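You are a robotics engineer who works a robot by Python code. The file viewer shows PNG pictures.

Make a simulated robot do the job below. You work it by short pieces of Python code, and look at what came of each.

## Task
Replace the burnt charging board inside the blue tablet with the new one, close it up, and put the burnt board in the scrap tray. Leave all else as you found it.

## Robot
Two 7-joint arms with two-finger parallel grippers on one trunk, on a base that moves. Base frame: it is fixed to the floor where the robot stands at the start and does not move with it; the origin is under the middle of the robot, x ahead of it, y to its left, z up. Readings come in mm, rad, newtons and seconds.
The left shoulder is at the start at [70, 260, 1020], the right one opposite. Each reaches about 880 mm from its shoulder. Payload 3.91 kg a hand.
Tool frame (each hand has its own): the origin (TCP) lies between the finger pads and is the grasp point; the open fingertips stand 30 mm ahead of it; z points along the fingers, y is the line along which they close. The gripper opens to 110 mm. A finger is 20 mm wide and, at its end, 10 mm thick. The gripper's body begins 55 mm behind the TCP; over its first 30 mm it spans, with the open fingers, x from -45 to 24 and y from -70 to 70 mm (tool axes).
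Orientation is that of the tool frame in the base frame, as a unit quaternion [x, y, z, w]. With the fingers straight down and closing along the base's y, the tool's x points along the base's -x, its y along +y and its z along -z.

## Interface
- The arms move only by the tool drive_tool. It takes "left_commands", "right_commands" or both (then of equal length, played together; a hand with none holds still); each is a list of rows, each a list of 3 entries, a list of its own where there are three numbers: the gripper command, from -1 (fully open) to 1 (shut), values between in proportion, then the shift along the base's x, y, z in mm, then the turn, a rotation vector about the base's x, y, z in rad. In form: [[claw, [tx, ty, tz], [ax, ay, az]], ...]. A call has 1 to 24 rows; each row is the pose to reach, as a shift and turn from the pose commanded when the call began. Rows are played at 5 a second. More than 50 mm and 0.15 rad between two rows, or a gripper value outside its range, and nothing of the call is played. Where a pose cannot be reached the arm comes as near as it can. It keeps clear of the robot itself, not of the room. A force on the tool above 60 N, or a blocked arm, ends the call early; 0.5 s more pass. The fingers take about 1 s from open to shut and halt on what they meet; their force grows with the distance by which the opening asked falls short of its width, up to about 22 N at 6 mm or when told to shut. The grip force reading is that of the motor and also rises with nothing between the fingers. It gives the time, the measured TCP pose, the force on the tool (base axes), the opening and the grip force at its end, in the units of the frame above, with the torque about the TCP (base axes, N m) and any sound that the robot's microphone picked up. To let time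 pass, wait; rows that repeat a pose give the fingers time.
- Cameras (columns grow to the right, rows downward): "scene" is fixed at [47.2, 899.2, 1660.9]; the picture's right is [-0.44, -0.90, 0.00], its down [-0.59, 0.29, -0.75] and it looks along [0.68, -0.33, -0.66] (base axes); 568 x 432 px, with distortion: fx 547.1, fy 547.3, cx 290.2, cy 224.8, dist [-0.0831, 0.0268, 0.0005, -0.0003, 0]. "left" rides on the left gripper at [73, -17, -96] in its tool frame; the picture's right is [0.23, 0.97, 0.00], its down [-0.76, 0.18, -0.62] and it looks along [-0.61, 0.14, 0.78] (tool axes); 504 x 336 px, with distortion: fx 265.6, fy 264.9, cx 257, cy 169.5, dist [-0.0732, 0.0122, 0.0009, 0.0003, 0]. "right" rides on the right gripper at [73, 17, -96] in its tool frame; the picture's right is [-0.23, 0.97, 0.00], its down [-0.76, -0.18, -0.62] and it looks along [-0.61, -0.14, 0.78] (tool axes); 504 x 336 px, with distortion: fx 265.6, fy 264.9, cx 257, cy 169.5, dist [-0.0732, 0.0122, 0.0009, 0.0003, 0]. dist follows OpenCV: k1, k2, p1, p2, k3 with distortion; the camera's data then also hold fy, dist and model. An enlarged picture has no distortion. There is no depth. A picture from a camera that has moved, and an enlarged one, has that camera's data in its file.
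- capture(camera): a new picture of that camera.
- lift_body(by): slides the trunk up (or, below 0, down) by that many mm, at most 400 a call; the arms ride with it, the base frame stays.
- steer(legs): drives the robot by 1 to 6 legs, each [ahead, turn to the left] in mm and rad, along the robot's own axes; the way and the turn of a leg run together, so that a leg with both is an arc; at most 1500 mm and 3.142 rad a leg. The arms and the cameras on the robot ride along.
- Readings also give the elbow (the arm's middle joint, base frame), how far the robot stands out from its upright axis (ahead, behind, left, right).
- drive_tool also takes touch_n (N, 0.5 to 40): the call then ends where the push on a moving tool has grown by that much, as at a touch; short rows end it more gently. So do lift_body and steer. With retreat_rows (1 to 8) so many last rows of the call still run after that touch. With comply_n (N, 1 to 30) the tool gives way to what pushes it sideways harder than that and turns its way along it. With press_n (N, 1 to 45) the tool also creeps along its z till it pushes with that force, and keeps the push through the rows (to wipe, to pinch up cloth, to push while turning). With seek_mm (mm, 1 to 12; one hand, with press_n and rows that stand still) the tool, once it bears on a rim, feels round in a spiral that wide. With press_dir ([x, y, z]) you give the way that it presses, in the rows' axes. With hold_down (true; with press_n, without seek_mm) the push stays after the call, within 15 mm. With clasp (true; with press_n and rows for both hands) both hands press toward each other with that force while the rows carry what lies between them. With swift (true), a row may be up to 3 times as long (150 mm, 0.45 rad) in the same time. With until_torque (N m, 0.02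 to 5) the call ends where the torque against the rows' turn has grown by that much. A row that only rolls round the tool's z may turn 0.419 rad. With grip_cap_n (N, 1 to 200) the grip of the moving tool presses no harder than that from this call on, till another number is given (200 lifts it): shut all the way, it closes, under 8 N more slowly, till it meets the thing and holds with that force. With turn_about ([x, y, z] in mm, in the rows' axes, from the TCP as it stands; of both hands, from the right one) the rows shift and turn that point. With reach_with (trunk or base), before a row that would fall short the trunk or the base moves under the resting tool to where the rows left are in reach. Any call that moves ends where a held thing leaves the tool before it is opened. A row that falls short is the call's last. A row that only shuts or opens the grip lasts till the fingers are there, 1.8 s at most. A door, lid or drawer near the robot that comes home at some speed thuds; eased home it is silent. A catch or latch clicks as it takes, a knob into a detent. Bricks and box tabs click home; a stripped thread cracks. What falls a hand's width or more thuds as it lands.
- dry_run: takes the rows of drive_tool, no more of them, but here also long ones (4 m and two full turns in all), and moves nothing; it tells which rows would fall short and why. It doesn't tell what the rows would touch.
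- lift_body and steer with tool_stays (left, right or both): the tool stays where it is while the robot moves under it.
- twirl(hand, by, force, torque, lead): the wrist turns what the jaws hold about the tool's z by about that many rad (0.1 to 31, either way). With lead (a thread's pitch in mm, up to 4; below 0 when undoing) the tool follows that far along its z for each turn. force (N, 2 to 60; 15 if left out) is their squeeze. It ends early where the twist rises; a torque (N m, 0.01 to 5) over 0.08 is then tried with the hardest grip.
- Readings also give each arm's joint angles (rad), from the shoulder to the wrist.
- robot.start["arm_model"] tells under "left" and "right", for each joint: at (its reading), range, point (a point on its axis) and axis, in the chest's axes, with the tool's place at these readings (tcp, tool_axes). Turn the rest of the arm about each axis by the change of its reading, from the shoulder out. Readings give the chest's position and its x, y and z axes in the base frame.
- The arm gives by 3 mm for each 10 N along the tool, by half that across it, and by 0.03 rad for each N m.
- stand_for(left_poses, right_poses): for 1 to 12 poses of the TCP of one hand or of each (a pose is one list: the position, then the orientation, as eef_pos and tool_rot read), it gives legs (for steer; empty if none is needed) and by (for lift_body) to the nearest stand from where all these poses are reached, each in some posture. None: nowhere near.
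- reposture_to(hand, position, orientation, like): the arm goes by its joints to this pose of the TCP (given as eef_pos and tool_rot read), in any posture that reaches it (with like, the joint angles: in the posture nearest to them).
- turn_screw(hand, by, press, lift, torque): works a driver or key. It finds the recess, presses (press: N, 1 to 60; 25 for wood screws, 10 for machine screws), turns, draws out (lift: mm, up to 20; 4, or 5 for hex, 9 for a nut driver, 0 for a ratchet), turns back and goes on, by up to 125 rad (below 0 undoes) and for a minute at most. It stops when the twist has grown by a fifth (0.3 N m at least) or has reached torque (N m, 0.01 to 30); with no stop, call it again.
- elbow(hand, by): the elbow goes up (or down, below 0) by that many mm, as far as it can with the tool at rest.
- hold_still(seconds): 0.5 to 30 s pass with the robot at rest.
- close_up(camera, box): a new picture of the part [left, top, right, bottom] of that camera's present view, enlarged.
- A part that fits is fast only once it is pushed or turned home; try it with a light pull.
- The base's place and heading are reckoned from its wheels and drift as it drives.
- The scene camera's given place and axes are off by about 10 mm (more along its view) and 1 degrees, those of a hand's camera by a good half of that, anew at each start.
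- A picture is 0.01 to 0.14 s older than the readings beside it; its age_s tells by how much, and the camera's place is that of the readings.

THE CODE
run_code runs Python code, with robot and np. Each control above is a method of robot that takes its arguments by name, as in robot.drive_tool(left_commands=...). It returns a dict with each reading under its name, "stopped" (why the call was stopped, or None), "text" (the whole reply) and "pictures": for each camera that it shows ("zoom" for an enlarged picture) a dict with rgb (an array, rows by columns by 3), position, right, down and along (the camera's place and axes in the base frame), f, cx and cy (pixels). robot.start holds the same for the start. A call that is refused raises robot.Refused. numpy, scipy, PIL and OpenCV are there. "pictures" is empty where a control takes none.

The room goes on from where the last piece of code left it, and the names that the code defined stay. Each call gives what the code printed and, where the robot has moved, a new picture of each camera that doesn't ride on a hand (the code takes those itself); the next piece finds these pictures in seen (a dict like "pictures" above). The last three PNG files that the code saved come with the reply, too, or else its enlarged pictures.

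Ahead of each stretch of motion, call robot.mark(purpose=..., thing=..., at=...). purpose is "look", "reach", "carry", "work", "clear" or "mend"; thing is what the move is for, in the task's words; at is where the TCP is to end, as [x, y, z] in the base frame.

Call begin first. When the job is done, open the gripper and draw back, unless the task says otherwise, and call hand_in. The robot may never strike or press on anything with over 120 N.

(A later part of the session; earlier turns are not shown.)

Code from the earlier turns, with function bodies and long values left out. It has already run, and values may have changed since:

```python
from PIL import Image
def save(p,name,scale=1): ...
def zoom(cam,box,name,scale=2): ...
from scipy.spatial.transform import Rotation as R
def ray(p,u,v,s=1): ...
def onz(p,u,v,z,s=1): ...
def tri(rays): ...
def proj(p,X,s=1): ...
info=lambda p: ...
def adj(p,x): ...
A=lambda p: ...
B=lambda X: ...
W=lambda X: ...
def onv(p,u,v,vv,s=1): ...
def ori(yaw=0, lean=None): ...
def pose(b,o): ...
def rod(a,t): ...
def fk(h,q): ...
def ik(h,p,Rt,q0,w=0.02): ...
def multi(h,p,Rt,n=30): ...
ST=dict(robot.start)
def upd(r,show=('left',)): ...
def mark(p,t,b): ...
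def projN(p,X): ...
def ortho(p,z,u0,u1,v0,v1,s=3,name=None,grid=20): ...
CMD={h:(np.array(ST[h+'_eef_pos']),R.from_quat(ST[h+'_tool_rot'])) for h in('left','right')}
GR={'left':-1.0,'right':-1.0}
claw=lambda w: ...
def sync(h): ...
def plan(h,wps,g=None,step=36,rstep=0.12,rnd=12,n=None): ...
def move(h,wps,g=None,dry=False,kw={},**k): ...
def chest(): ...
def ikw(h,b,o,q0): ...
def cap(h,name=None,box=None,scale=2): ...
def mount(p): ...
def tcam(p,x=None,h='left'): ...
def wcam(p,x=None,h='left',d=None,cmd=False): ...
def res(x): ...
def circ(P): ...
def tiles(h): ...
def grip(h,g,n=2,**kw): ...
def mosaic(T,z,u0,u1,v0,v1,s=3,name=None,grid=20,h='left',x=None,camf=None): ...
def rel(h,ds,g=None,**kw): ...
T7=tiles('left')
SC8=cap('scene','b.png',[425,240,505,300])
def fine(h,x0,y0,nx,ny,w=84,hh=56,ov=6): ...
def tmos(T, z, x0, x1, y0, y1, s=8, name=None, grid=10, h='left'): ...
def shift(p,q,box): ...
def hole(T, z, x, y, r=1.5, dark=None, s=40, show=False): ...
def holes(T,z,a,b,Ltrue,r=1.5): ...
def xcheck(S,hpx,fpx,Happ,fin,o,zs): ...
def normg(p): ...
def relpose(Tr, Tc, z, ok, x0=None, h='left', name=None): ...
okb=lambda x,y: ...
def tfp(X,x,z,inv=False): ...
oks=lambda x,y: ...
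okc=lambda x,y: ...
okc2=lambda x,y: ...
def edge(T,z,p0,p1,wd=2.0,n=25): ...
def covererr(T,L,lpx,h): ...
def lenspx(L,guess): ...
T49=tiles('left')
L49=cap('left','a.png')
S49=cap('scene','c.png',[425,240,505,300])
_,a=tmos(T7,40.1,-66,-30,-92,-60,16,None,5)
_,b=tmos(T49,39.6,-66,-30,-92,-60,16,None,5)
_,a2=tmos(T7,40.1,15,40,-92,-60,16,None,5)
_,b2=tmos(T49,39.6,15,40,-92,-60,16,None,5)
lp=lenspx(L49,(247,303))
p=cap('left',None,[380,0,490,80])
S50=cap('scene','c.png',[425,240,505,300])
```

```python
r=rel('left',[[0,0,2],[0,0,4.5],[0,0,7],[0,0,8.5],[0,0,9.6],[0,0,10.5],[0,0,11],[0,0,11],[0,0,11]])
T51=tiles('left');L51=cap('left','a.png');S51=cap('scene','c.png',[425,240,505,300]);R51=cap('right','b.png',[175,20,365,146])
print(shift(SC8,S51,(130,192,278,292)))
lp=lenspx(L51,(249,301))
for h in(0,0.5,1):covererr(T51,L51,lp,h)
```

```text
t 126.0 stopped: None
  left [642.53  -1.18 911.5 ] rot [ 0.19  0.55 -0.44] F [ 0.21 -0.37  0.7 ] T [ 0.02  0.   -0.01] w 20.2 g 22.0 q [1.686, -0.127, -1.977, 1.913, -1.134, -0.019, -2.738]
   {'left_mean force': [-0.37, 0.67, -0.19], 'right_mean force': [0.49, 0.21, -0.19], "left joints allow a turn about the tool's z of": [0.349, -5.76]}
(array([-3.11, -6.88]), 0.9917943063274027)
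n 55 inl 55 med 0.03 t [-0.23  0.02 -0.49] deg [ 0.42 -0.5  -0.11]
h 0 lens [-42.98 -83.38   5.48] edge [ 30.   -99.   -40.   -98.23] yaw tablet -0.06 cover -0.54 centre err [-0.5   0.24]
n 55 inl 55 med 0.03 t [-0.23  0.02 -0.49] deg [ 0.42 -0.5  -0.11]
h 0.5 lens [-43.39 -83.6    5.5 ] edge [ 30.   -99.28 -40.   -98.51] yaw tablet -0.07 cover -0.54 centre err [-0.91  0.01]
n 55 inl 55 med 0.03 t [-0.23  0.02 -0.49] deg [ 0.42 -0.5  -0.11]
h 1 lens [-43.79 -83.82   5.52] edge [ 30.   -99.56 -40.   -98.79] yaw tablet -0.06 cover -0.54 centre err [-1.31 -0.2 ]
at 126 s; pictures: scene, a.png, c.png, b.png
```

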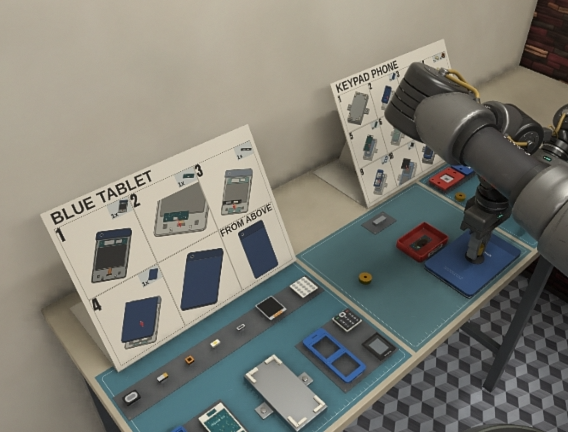

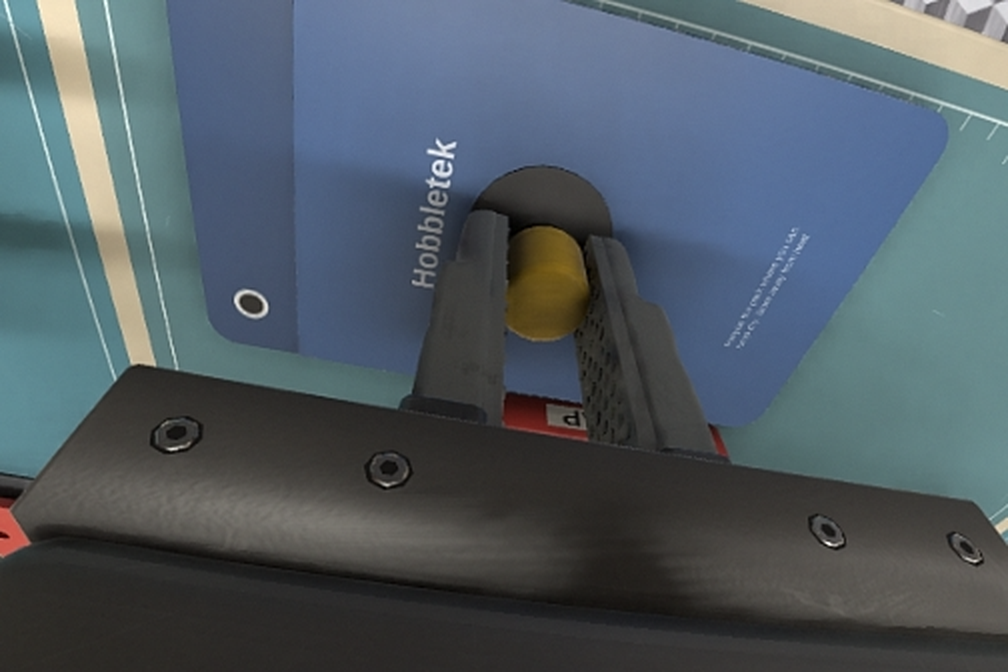

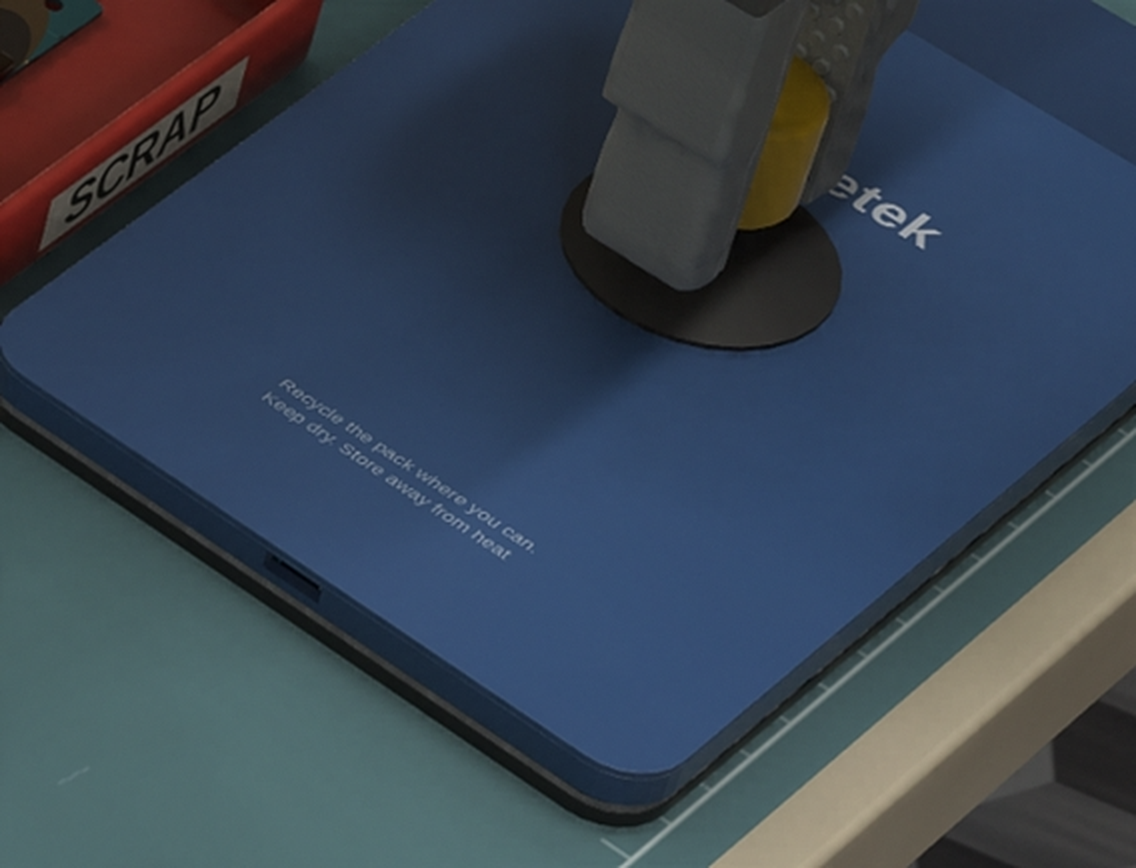

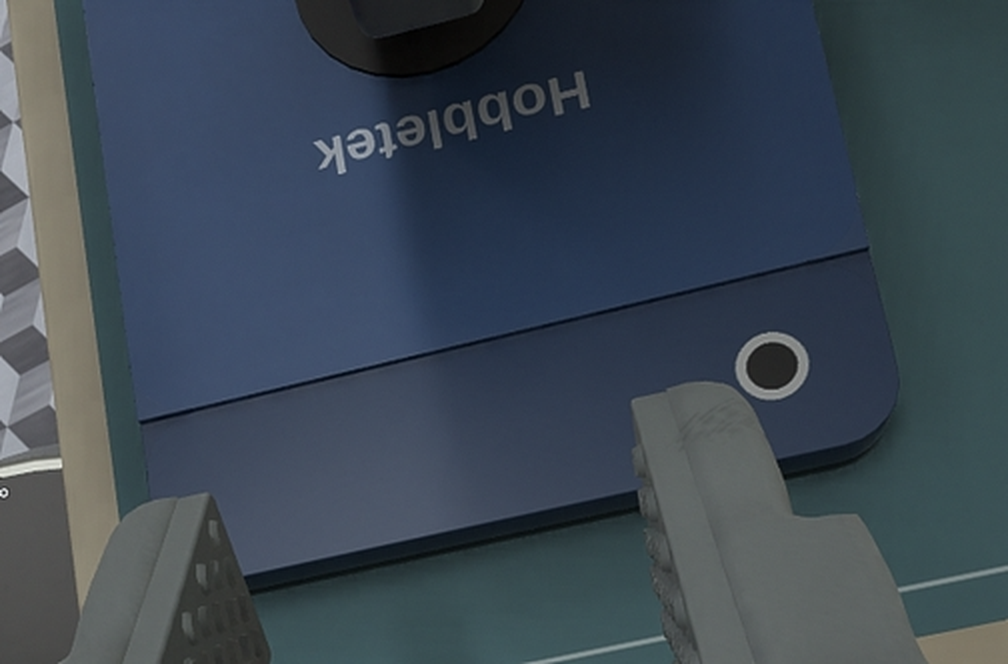

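```python
r=rel('left',[[0,0.25,-0.6],[0,0.25,-1.3],[0,0.25,-2.1],[0,0.25,-3.0],[0,0.25,-4.0],[0,0.25,-5.0]])
def seam(T):
    _,a=tmos(T7,40.1,-66,-30,-92,-60,16,None,5);_,b=tmos(T,39.6,-66,-30,-92,-60,16,None,5)
    _,a2=tmos(T7,40.1,15,40,-92,-60,16,None,5);_,b2=tmos(T,39.6,15,40,-92,-60,16,None,5)
    Image.fromarray(np.clip(np.vstack([np.hstack([a2,b2]),np.hstack([a,b])])*1.5,0,255).astype('u1')).save('a.png')
T52=tiles('left');seam(T52);S52=cap('scene','c.png',[425,240,505,300]);cap('left','b.png',[380,0,490,80])
print(shift(SC8,S52,(130,192,278,292)))
```

```text
t 127.4 stopped: None
  left [643.07  -1.85 910.8 ] rot [ 0.19  0.55 -0.32] F [-0.04  0.95 11.5 ] T [ 0.08  0.03 -0.01] w 20.2 g 22.0 q [1.682, -0.127, -1.979, 1.911, -1.133, -0.023, -2.74]
   {"left joints allow a turn about the tool's z of": [0.349, -5.76]}
(array([-4.43, -2.98]), 0.9918162835991488)
at 127 s; pictures: scene, a.png, c.png, b.png
```

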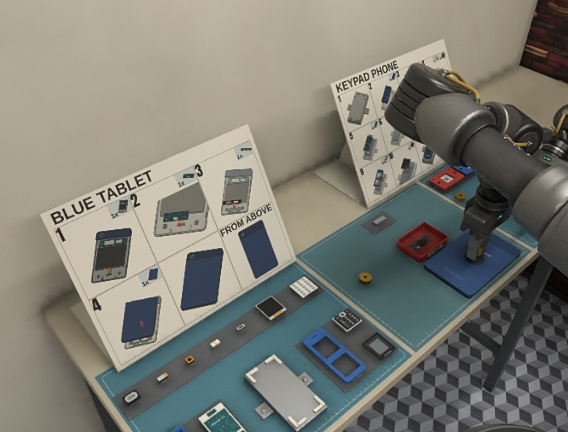

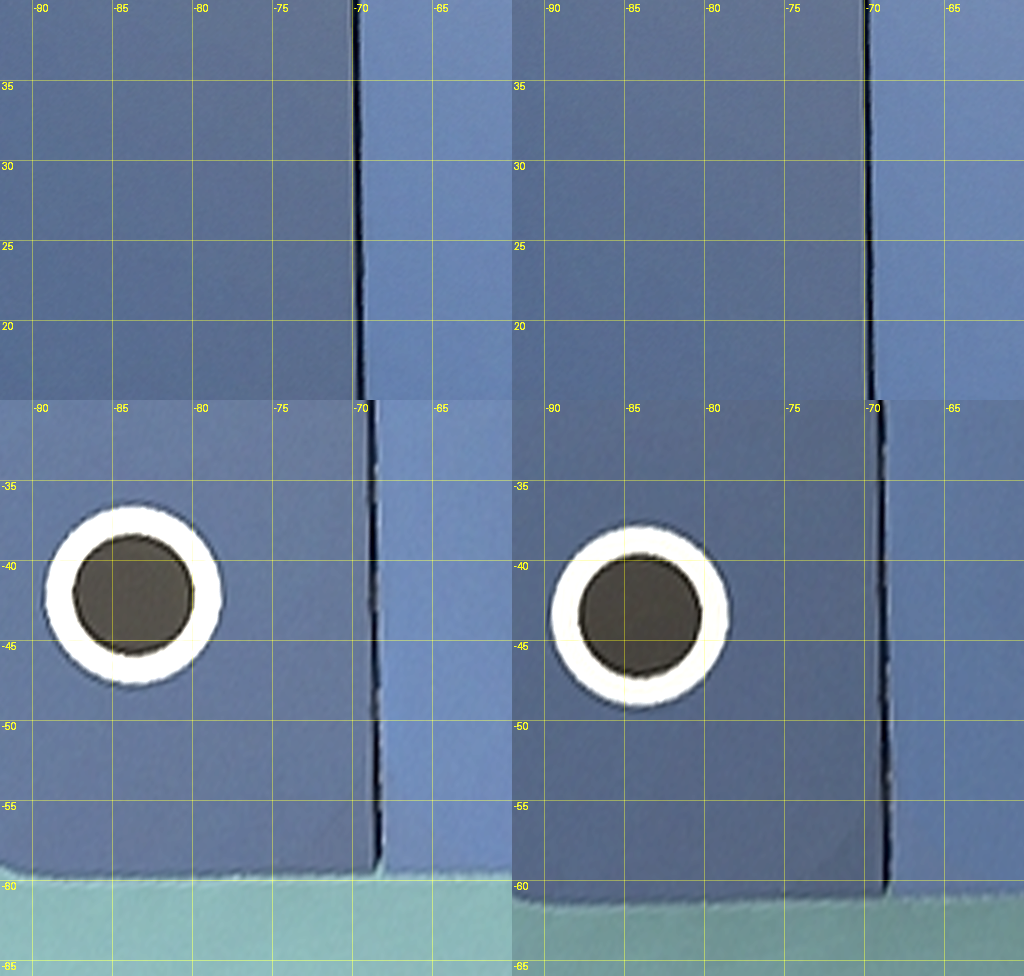

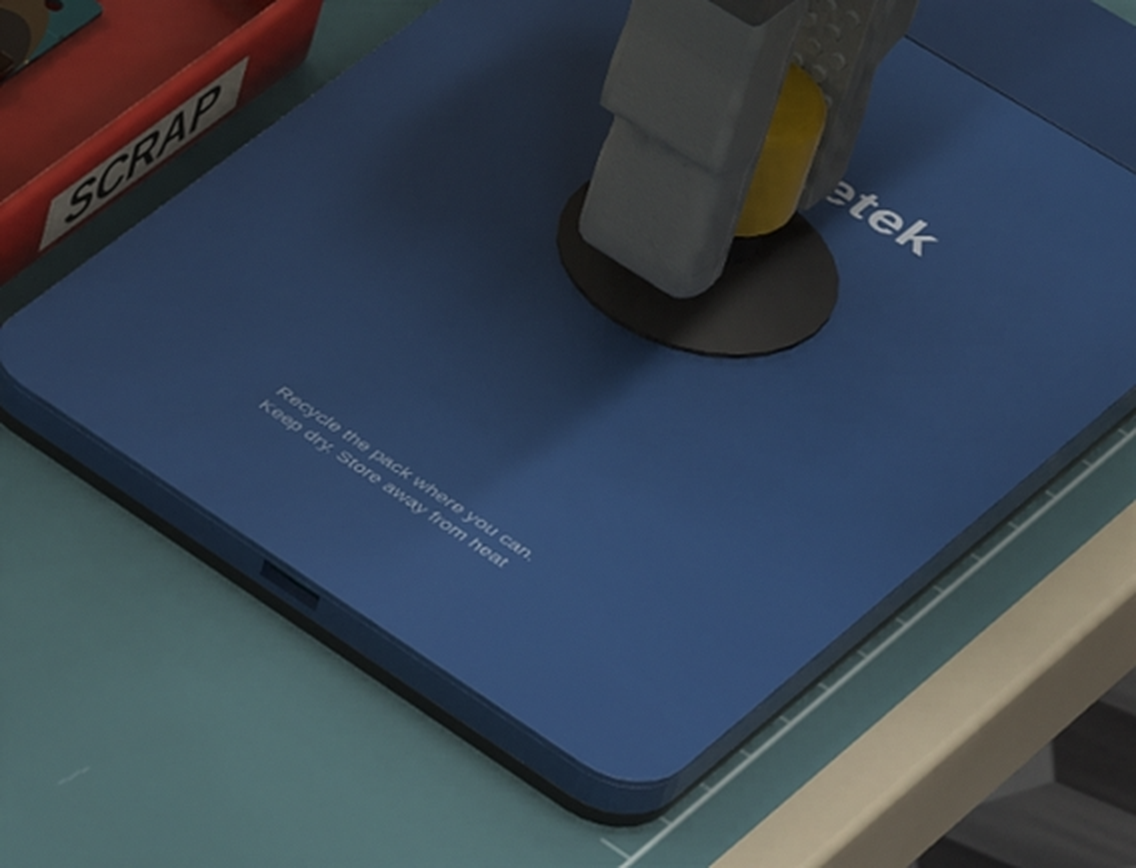

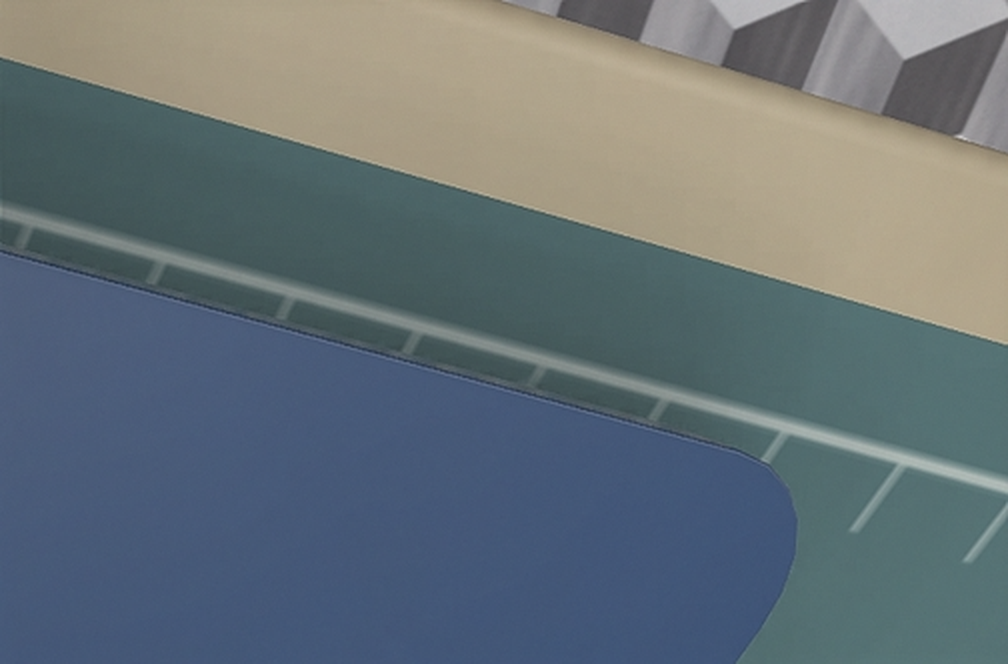

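```python
print(B(CMD['left'][0]))
r=rel('left',[[0,0,z] for z in(-1,-2.2,-3.4,-4.6,-5.8,-6.8,-7.6,-7.6,-7.6)])
S53=cap('scene','c.png',[425,240,505,300])
print(shift(SC8,S53,(130,192,278,292)),r['robot x, y, heading'],r['chest position'])
```

```text
[642.05   0.4  904.8 ]
t 129.3 stopped: None
  left [643.04  -1.94 910.7 ] rot [ 0.03  0.23 -0.32] F [-0.72  1.87 32.2 ] T [0.08 0.07 0.04] w 20.2 g 22.1 q [1.693, -0.129, -1.991, 1.909, -1.115, -0.017, -2.742]
   {'left_mean force': [-0.7, 2.33, 32.22], 'right_mean force': [-0.01, 0.29, 0.05], "left joints allow a turn about the tool's z of": [0.349, -5.76]}
(array([-4.32, -3.01]), 0.991477794244024) [257.2, 83.4, 0.31] [255.0, 77.2, 1245.9]
at 129 s; pictures: scene, c.png
```

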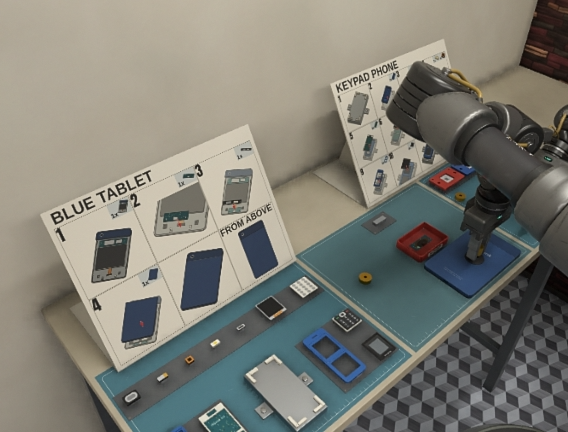

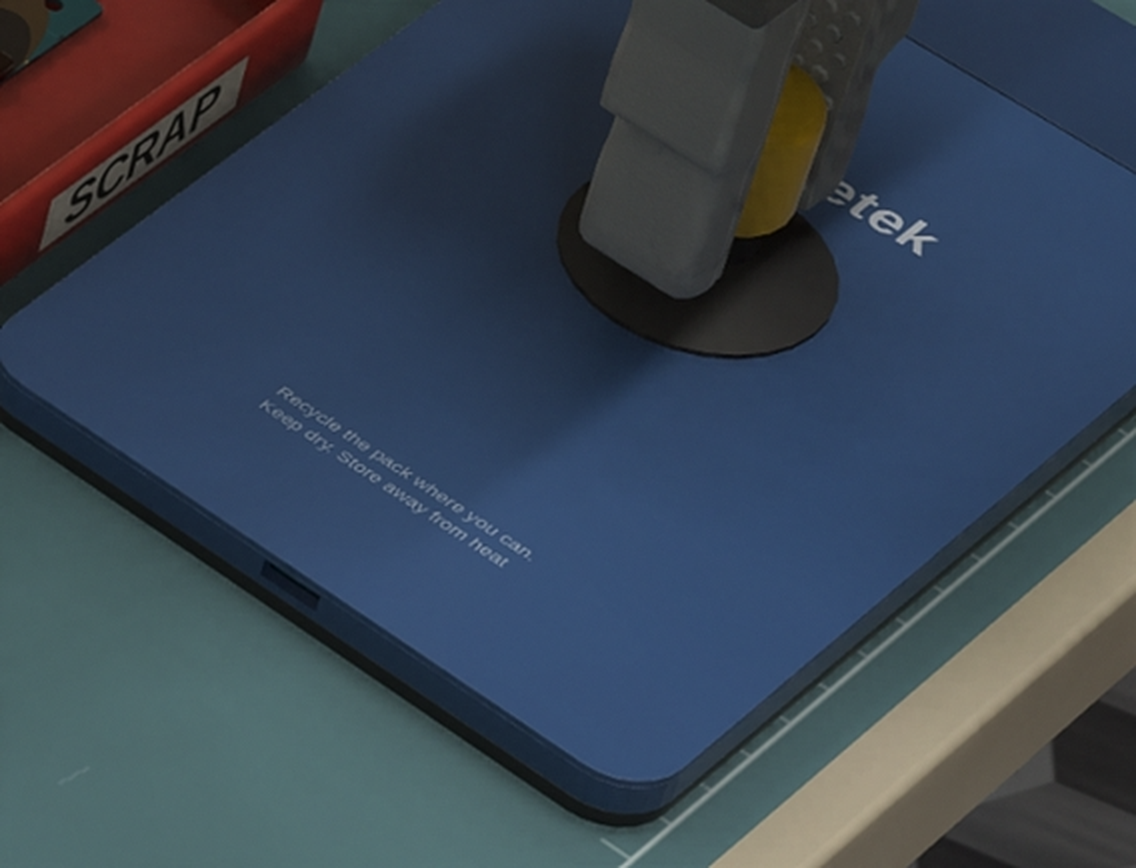

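```python
OH2=ori(-90.0,[55,0,0])
tip=B(OH2.apply([-10,0,30]));print(tip)
PR=np.array([644.0,-52,870.3])-tip
mark('work','tablet cover (press it onto its upper catches)',PR)
rr_,endr,_=plan('right',[(PR+[0,-6,22],OH2),(PR+[0,-1,7],OH2)],g=claw(88),step=24,rnd=3)
rl,endl,_=plan('left',[(B(CMD['left'][0])+[0,0,9.5],None)],n=len(rr_))
print(robot.dry_run(left_commands=rl,right_commands=rr_)['text'])
r=upd(robot.drive_tool(left_commands=rl,right_commands=rr_),('left','right'));GR['right']=claw(88);CMD['left']=endl;CMD['right']=endr
L54=cap('left','a.png');R54=cap('right','b.png');cap('scene','c.png',[430,170,568,290])
```

```text
[  0.    18.84 -25.4 ]
every row is in reach
t 131.1 stopped: None
  left [643.11  -2.07 910.8 ] rot [ 0.06  0.45 -0.21] F [-0.85  0.66  7.5 ] T [0.04 0.01 0.02] w 20.2 g 21.9 q [1.695, -0.131, -1.99, 1.913, -1.119, -0.016, -2.735]
  right [641.89 -71.33 895.8 ] rot [ 42.77  42.64 -82.61] F [-0.36  0.2  -1.  ] T [-0.01  0.   -0.01] w 87.7 g 0.1 q [1.025, 0.855, -1.632, 2.166, -0.449, -0.117, -2.178]
   {"left joints allow a turn about the tool's z of": [0.349, -5.76], "right joints allow a turn about the tool's z of": [5.236, -0.698]}
at 131 s; pictures: scene, a.png, b.png, c.png
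```

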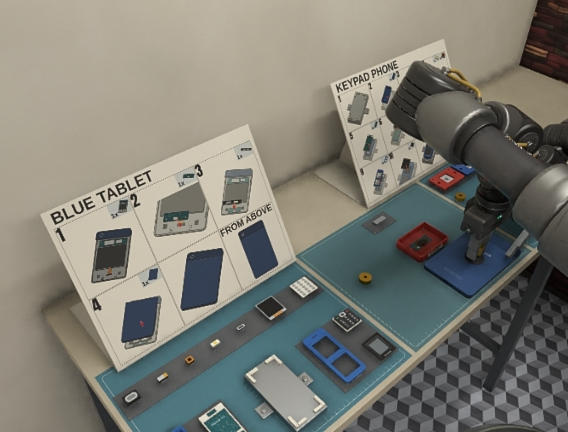

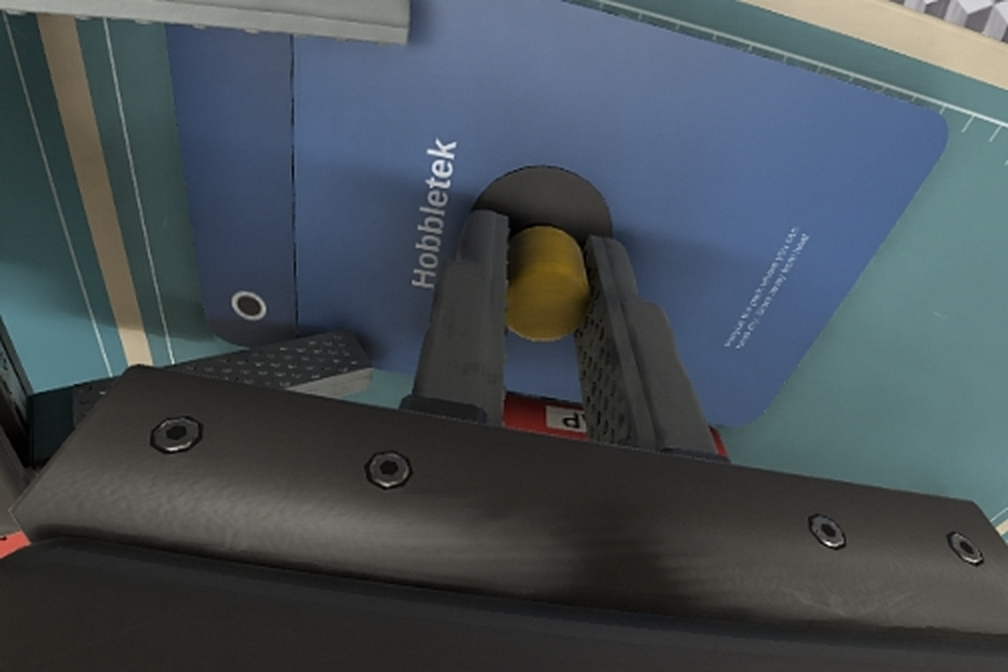

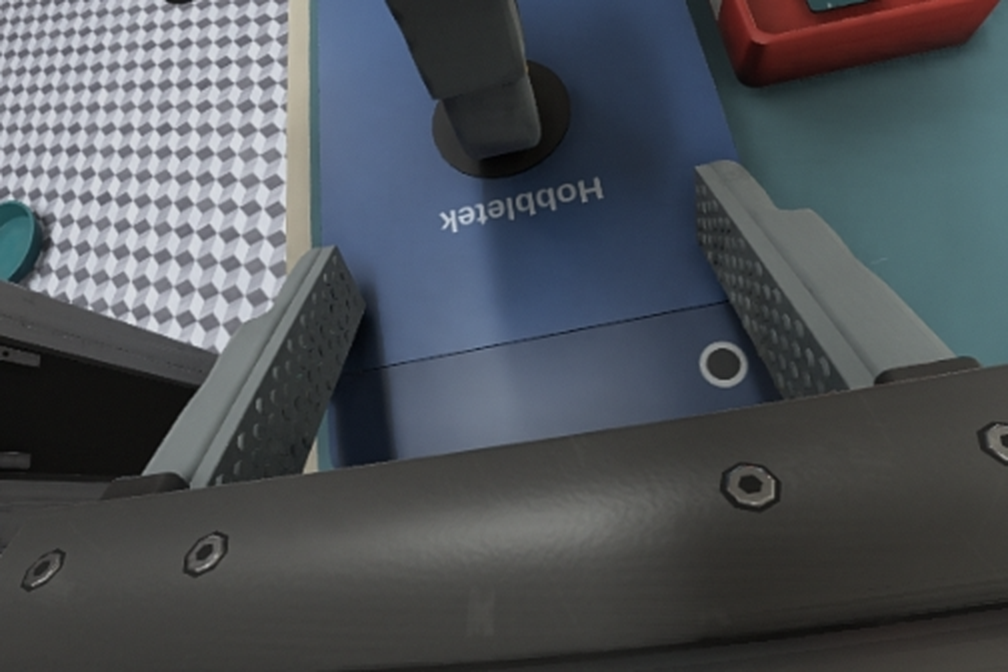

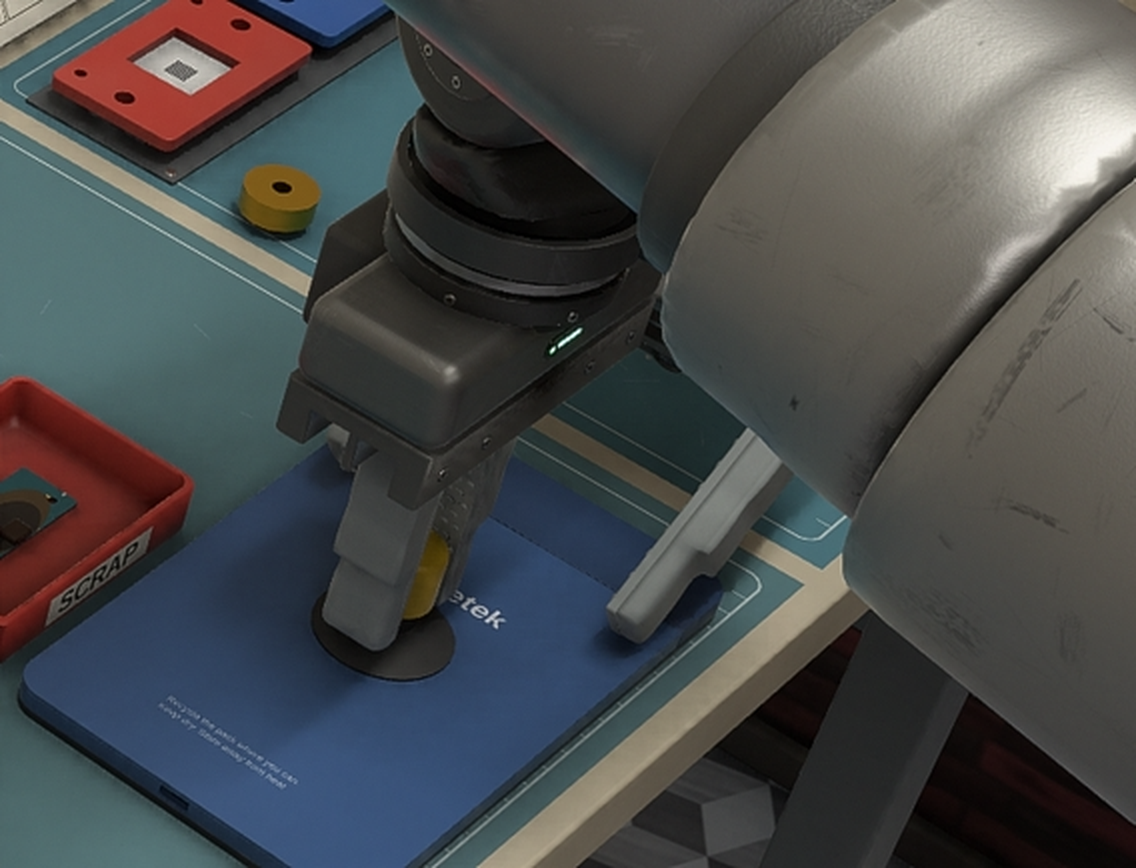

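```python
r=rel('right',[[0,v,0] for v in(0,0.1,0.2,0.3,0.4,0.5,0.5,0.5)],press_n=22,press_dir=[0,0,-1])
print(B(r['left_ft_force']))
T55=tiles('left');seam(T55);S55=cap('scene','c.png',[425,240,505,300])
```

```text
t 132.8 stopped: None
  right [642.17 -69.95 895.5 ] rot [ 43.87  43.61 -82.23] F [-0.39  0.11 22.4 ] T [0.45 0.12 0.01] w 87.8 g 0.4 q [1.005, 0.857, -1.628, 2.149, -0.424, -0.093, -2.203]
   {'left_mean force': [1.46, 0.98, 7.62], 'right_mean force': [0.35, -0.55, 21.84], "right joints allow a turn about the tool's z of": [5.236, -0.698], 'heard': 'snap'}
[ 2.54 -0.2   6.3 ]
at 133 s; pictures: scene, a.png, c.png
```

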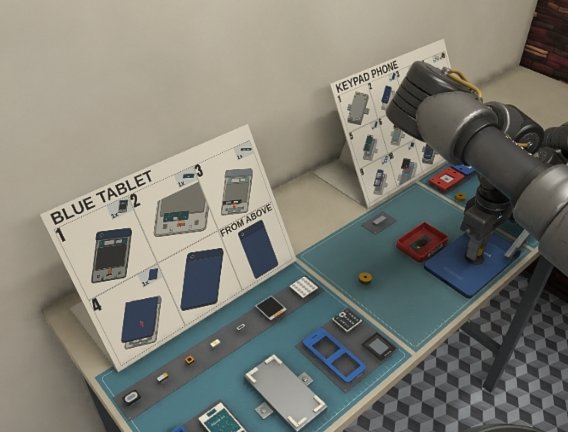

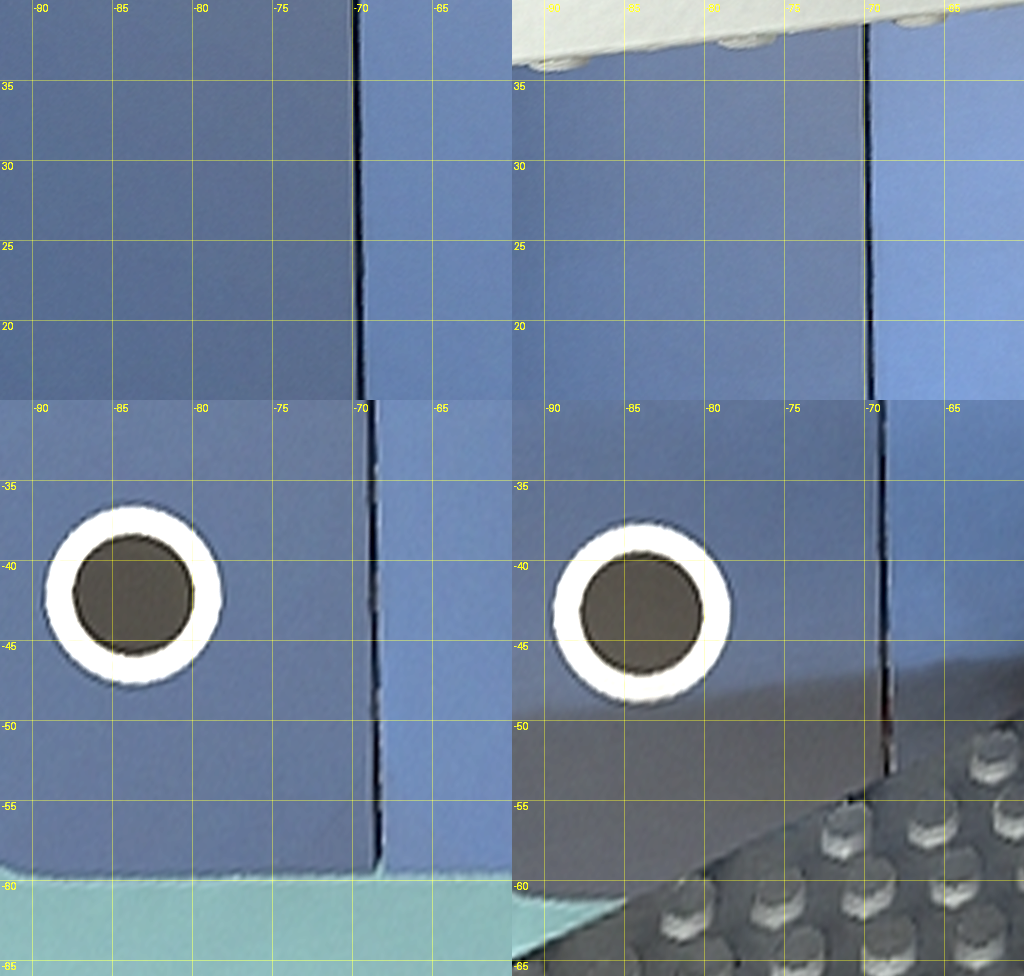

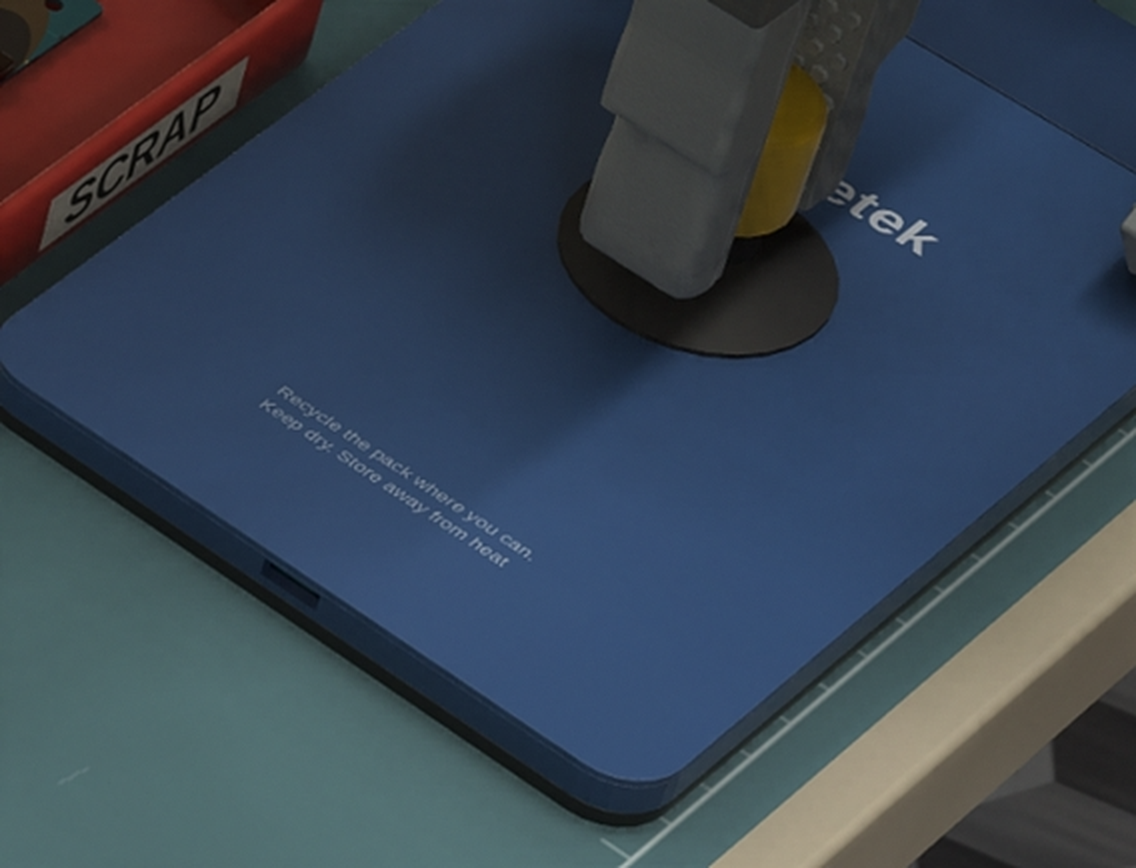

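```python
sync('right');p0=B(CMD['right'][0])-[0,1,5];CMD['right']=(W(p0),OH2)
mark('clear','tablet cover',[640,-170,985])
move('right',[(p0+[0,-2,16],OH2),([640,-170,985],OH2)],step=28,rnd=2)
mark('work','tablet cover (light pull to check it)',[642,0,914])
r=rel('left',[[0,0,z] for z in(1,2.2,3.4,4.6,5.8,7,7,7,7)])
print(B(CMD['left'][0]))
T56=tiles('left');seam(T56);S56=cap('scene','c.png',[425,240,505,300])
c,Rc=chest()
for az in(0,-15,-30):
    o=R.from_euler('z',az*-1,degrees=True)*ori(180,[0,-55,0]);tp=np.array([890,210,870.3])-B(o.apply([-10,0,30]))
    print(az,B(o.apply([0,0,1])),B(o.apply([1,0,0])))
    q,e,mg=ikw('right',tp,o,ST['right_joint angles']);print(q,e,mg,[B(Rc@p+c) for p in fk('right',q)[2][3:6]])
```

```text
t 135.1 stopped: None
  right [ 640.64 -169.88  979.4 ] rot [ 42.77  42.64 -82.61] F [-0.33  0.3   0.  ] T [-0.02 -0.03 -0.01] w 87.7 g 0.1 q [1.176, 1.18, -1.538, 2.313, -0.576, 0.136, -2.094]
   {"right joints allow a turn about the tool's z of": [5.061, -0.873]}
t 136.9 stopped: None
  left [643.57  -1.16 914.9 ] rot [ 0.18  0.44 -0.32] F [ 0.43 -0.33 -3.5 ] T [ 0.03 -0.01 -0.02] w 20.2 g 22.0 q [1.703, -0.129, -1.983, 1.92, -1.122, -0.01, -2.731]
   {'left_mean force': [-0.03, 0.12, -2.75], 'right_mean force': [-0.2, 0.19, 0.2], "left joints allow a turn about the tool's z of": [0.349, -5.76]}
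[642.05   0.4  913.7 ]
0 [ 0.82 -0.   -0.57] [ 0.57 -0.    0.82]
[ 1.   -0.35 -1.53  0.97 -0.1  -1.34 -1.5 ] 0.00028719790518547307 0.04877019833249269 [array([ 633.07,  -84.41, 1060.8 ]), array([ 704.36,  134.7 , 1019.29]), array([ 715.41,  209.96, 1004.63])]
-15 [ 0.79  0.21 -0.57] [0.55 0.15 0.82]
[ 1.01 -0.21 -1.53  1.16 -0.17 -1.18 -1.58] 0.00014946776633565457 0.1894359966565096 [array([ 653.34, -133.7 , 1055.03]), array([ 716.07,   89.33, 1021.19]), array([ 721.35,  164.82, 1004.63])]
-30 [ 0.71  0.41 -0.57] [0.5  0.29 0.82]
[ 1.03 -0.1  -1.52  1.25 -0.24 -0.95 -1.68] 8.908125955173943e-05 0.29903887560032305 [array([ 666.79, -173.75, 1056.27]), array([ 734.68,   48.16, 1025.19]), array([ 738.78,  122.74, 1004.63])]
at 137 s; pictures: scene, a.png, c.png
```

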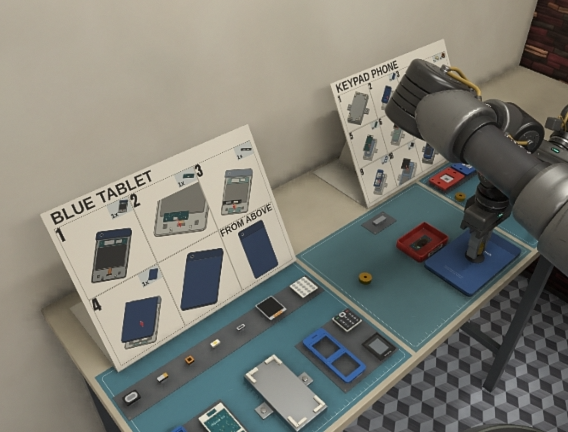

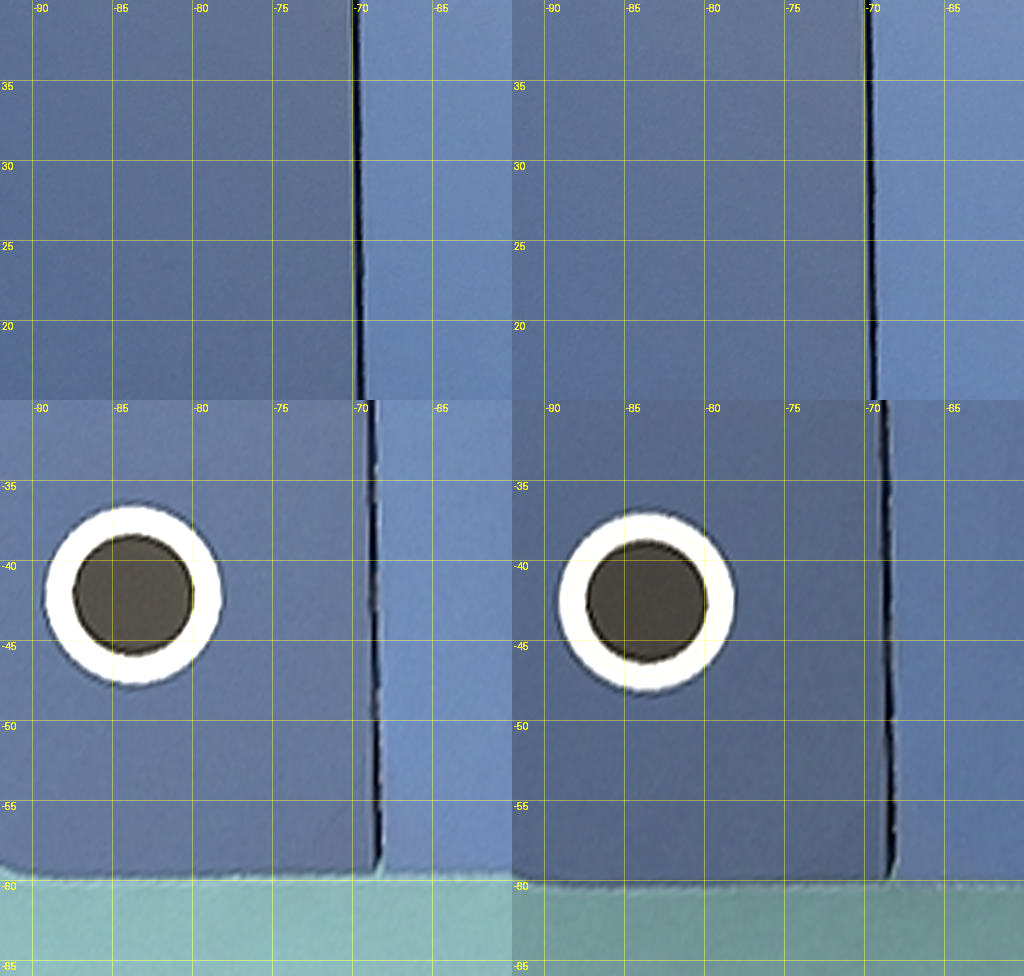

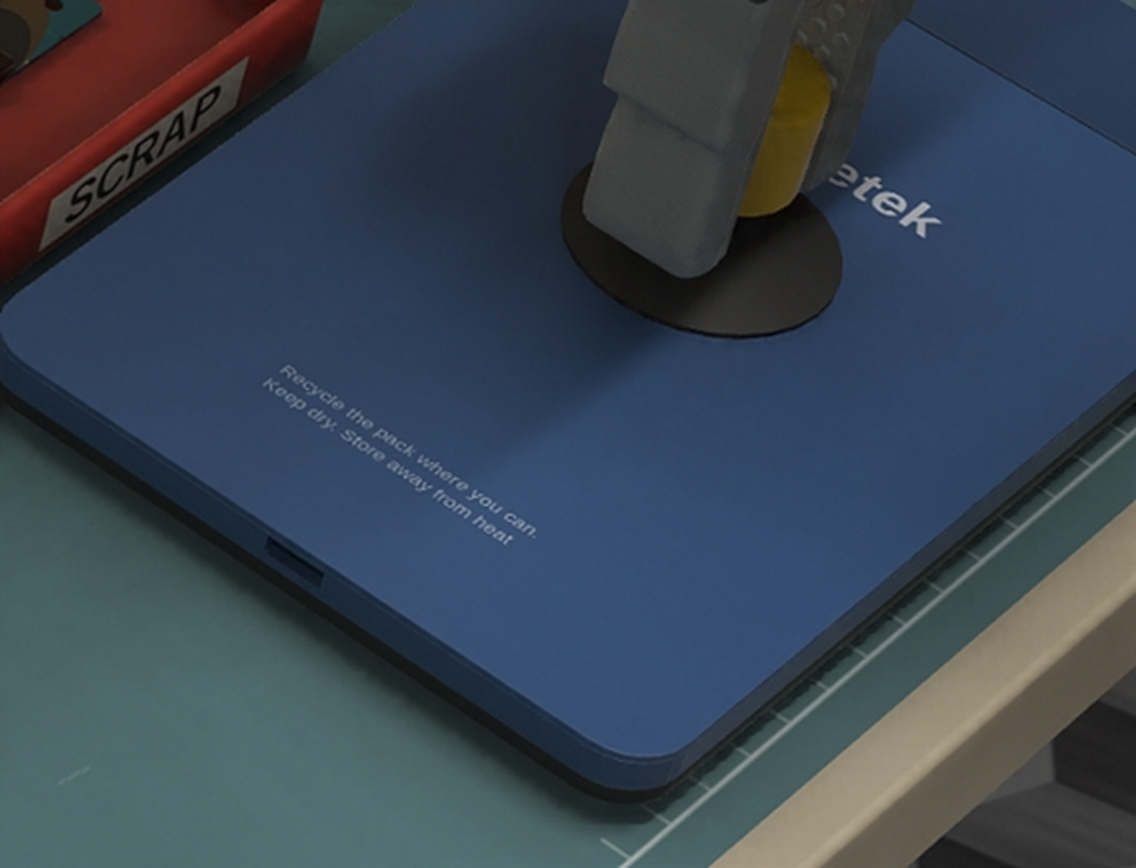

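```python
HM=np.array([953.5,209.0])
mark('carry','blue tablet',[*HM,910])
wp=[([642,0.4,944],ori(0)),([810,180,944],ori(90)),([950,207,940],ori(90)),([*HM,920],ori(90))]
move('left',wp,step=24,rstep=0.125,rnd=5,dry=True)
move('left',wp,step=24,rstep=0.125,rnd=5)
L57=cap('left','a.png');cap('scene','b.png',[240,100,400,280])
```

```text
23 every row is in reach
t 142.0 stopped: None
  left [954.28 207.24 919.6 ] rot [-0.61  0.21 89.96] F [ 0.29  0.65 -2.3 ] T [ 0.04 -0.01  0.  ] w 20.2 g 21.8 q [1.6, -0.014, -2.297, 0.592, -1.127, 0.607, -2.435]
   {"left joints allow a turn about the tool's z of": [0.873, -5.585]}
at 142 s; pictures: scene, a.png, b.png
```

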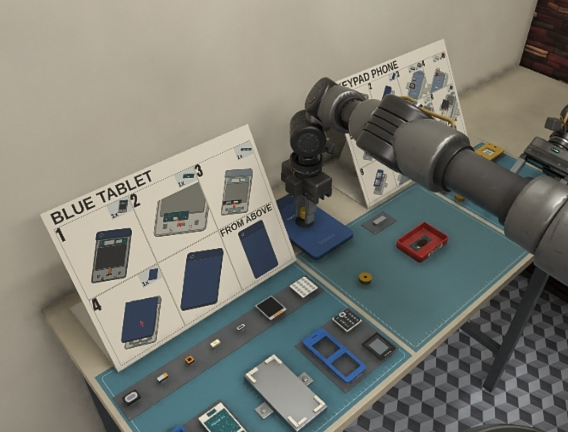

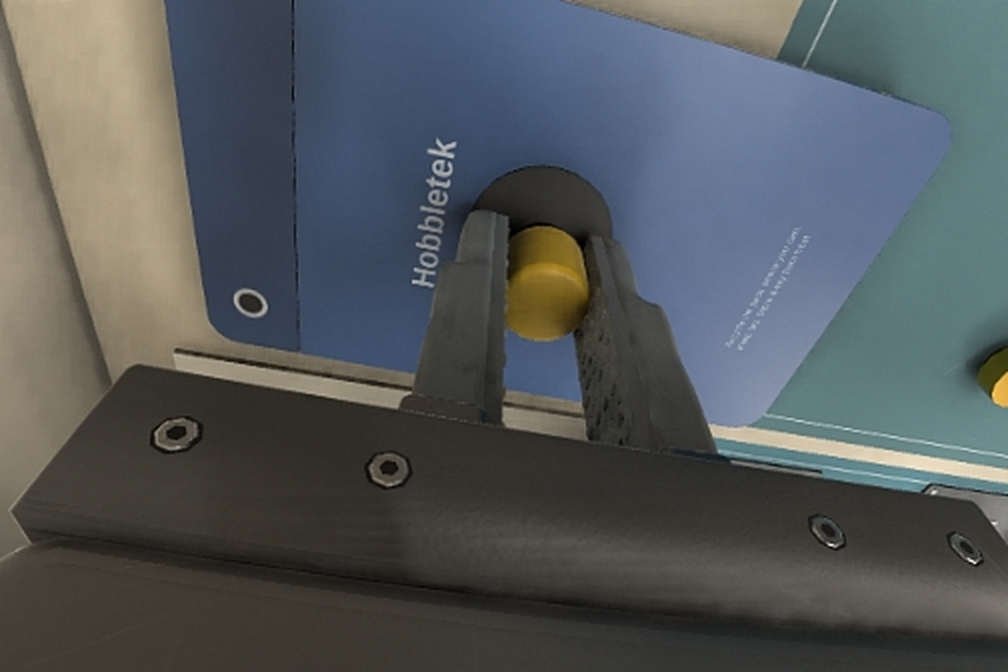

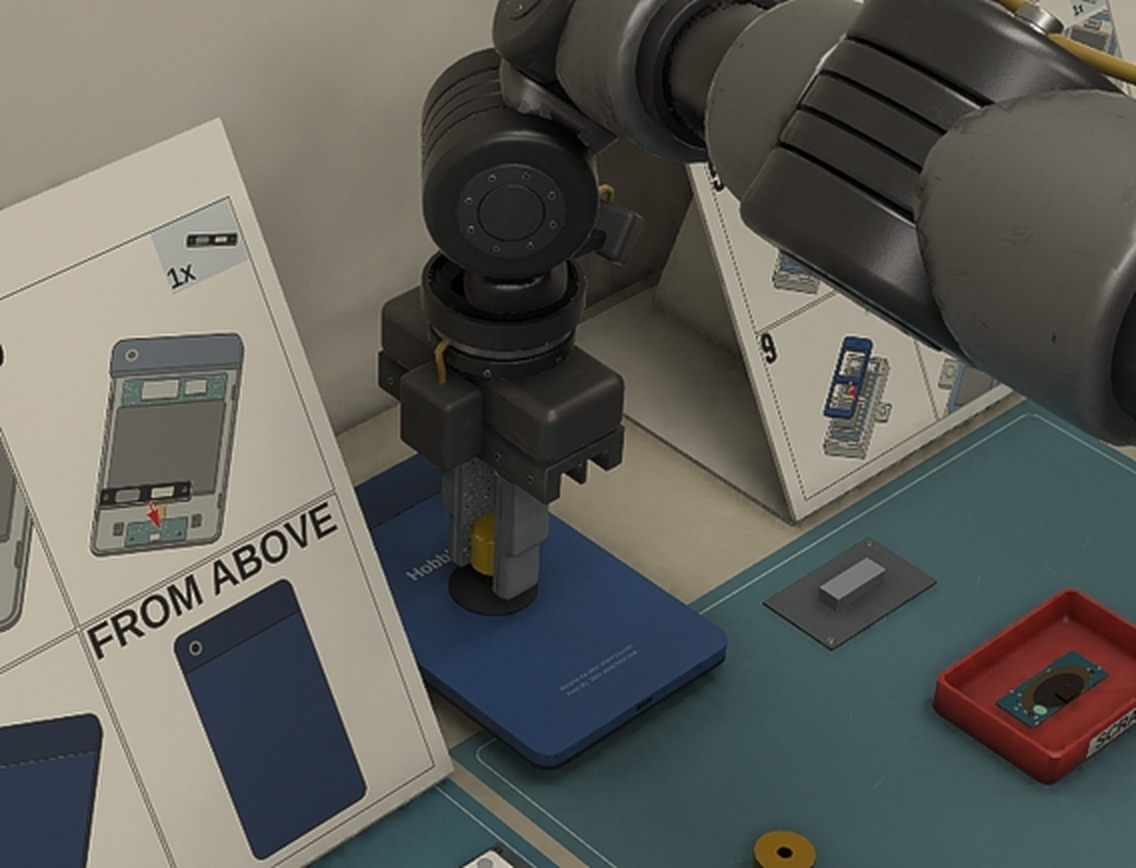

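```python
move('left',[([954,210,909.7],ori(90))],step=4)
OH3=R.from_euler('z',10,degrees=True)*ori(180,[0,-55,0]);PR3=np.array([888,209,870.3])-B(OH3.apply([-10,0,30]))
sync('right');CMD['right']=(CMD['right'][0],OH2)
wp=[([790,185,945],OH3),(PR3+[-3,0,16],OH3),(PR3+[0,0,7],OH3)]
move('right',wp,step=34,rnd=4,dry=True)
for ax in([0,7,0],[0,-10,0],[10,0,0]):
    rows=[[1,[0,0,0],list(map(float,W(np.radians(ax))*k/4))] for k in range(1,5)]
    print(ax,robot.dry_run(left_commands=rows)['text'])
c,Rc=chest();print([B(Rc@p+c) for p in fk('left',ST['left_joint angles'])[2][3:6]])
```

```text
t 143.1 stopped: None
  left [954.67 208.27 911.7 ] rot [-0.74  0.23 89.96] F [ 0.86 -1.38 -2.4 ] T [0.02 0.05 0.  ] w 20.2 g 21.8 q [1.583, -0.021, -2.313, 0.572, -1.11, 0.614, -2.433]
   {"left joints allow a turn about the tool's z of": [0.873, -5.585]}
17 every row is in reach
[0, 7, 0] left hand would fall short: row 4 (row 4: joint 3 at its end (1 is at the shoulder); short by 2.0 mm and 0.07 rad; another posture of the arm reaches the last pose; with reach_with the robot looks for a place from which the rows are in reach)
[0, -10, 0] every row is in reach
[10, 0, 0] every row is in reach
[array([ 711.99,  247.72, 1229.54]), array([ 925.26,  176.  , 1164.69]), array([ 954.71,  209.46, 1101.21])]
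at 143 s; pictures: scene
```

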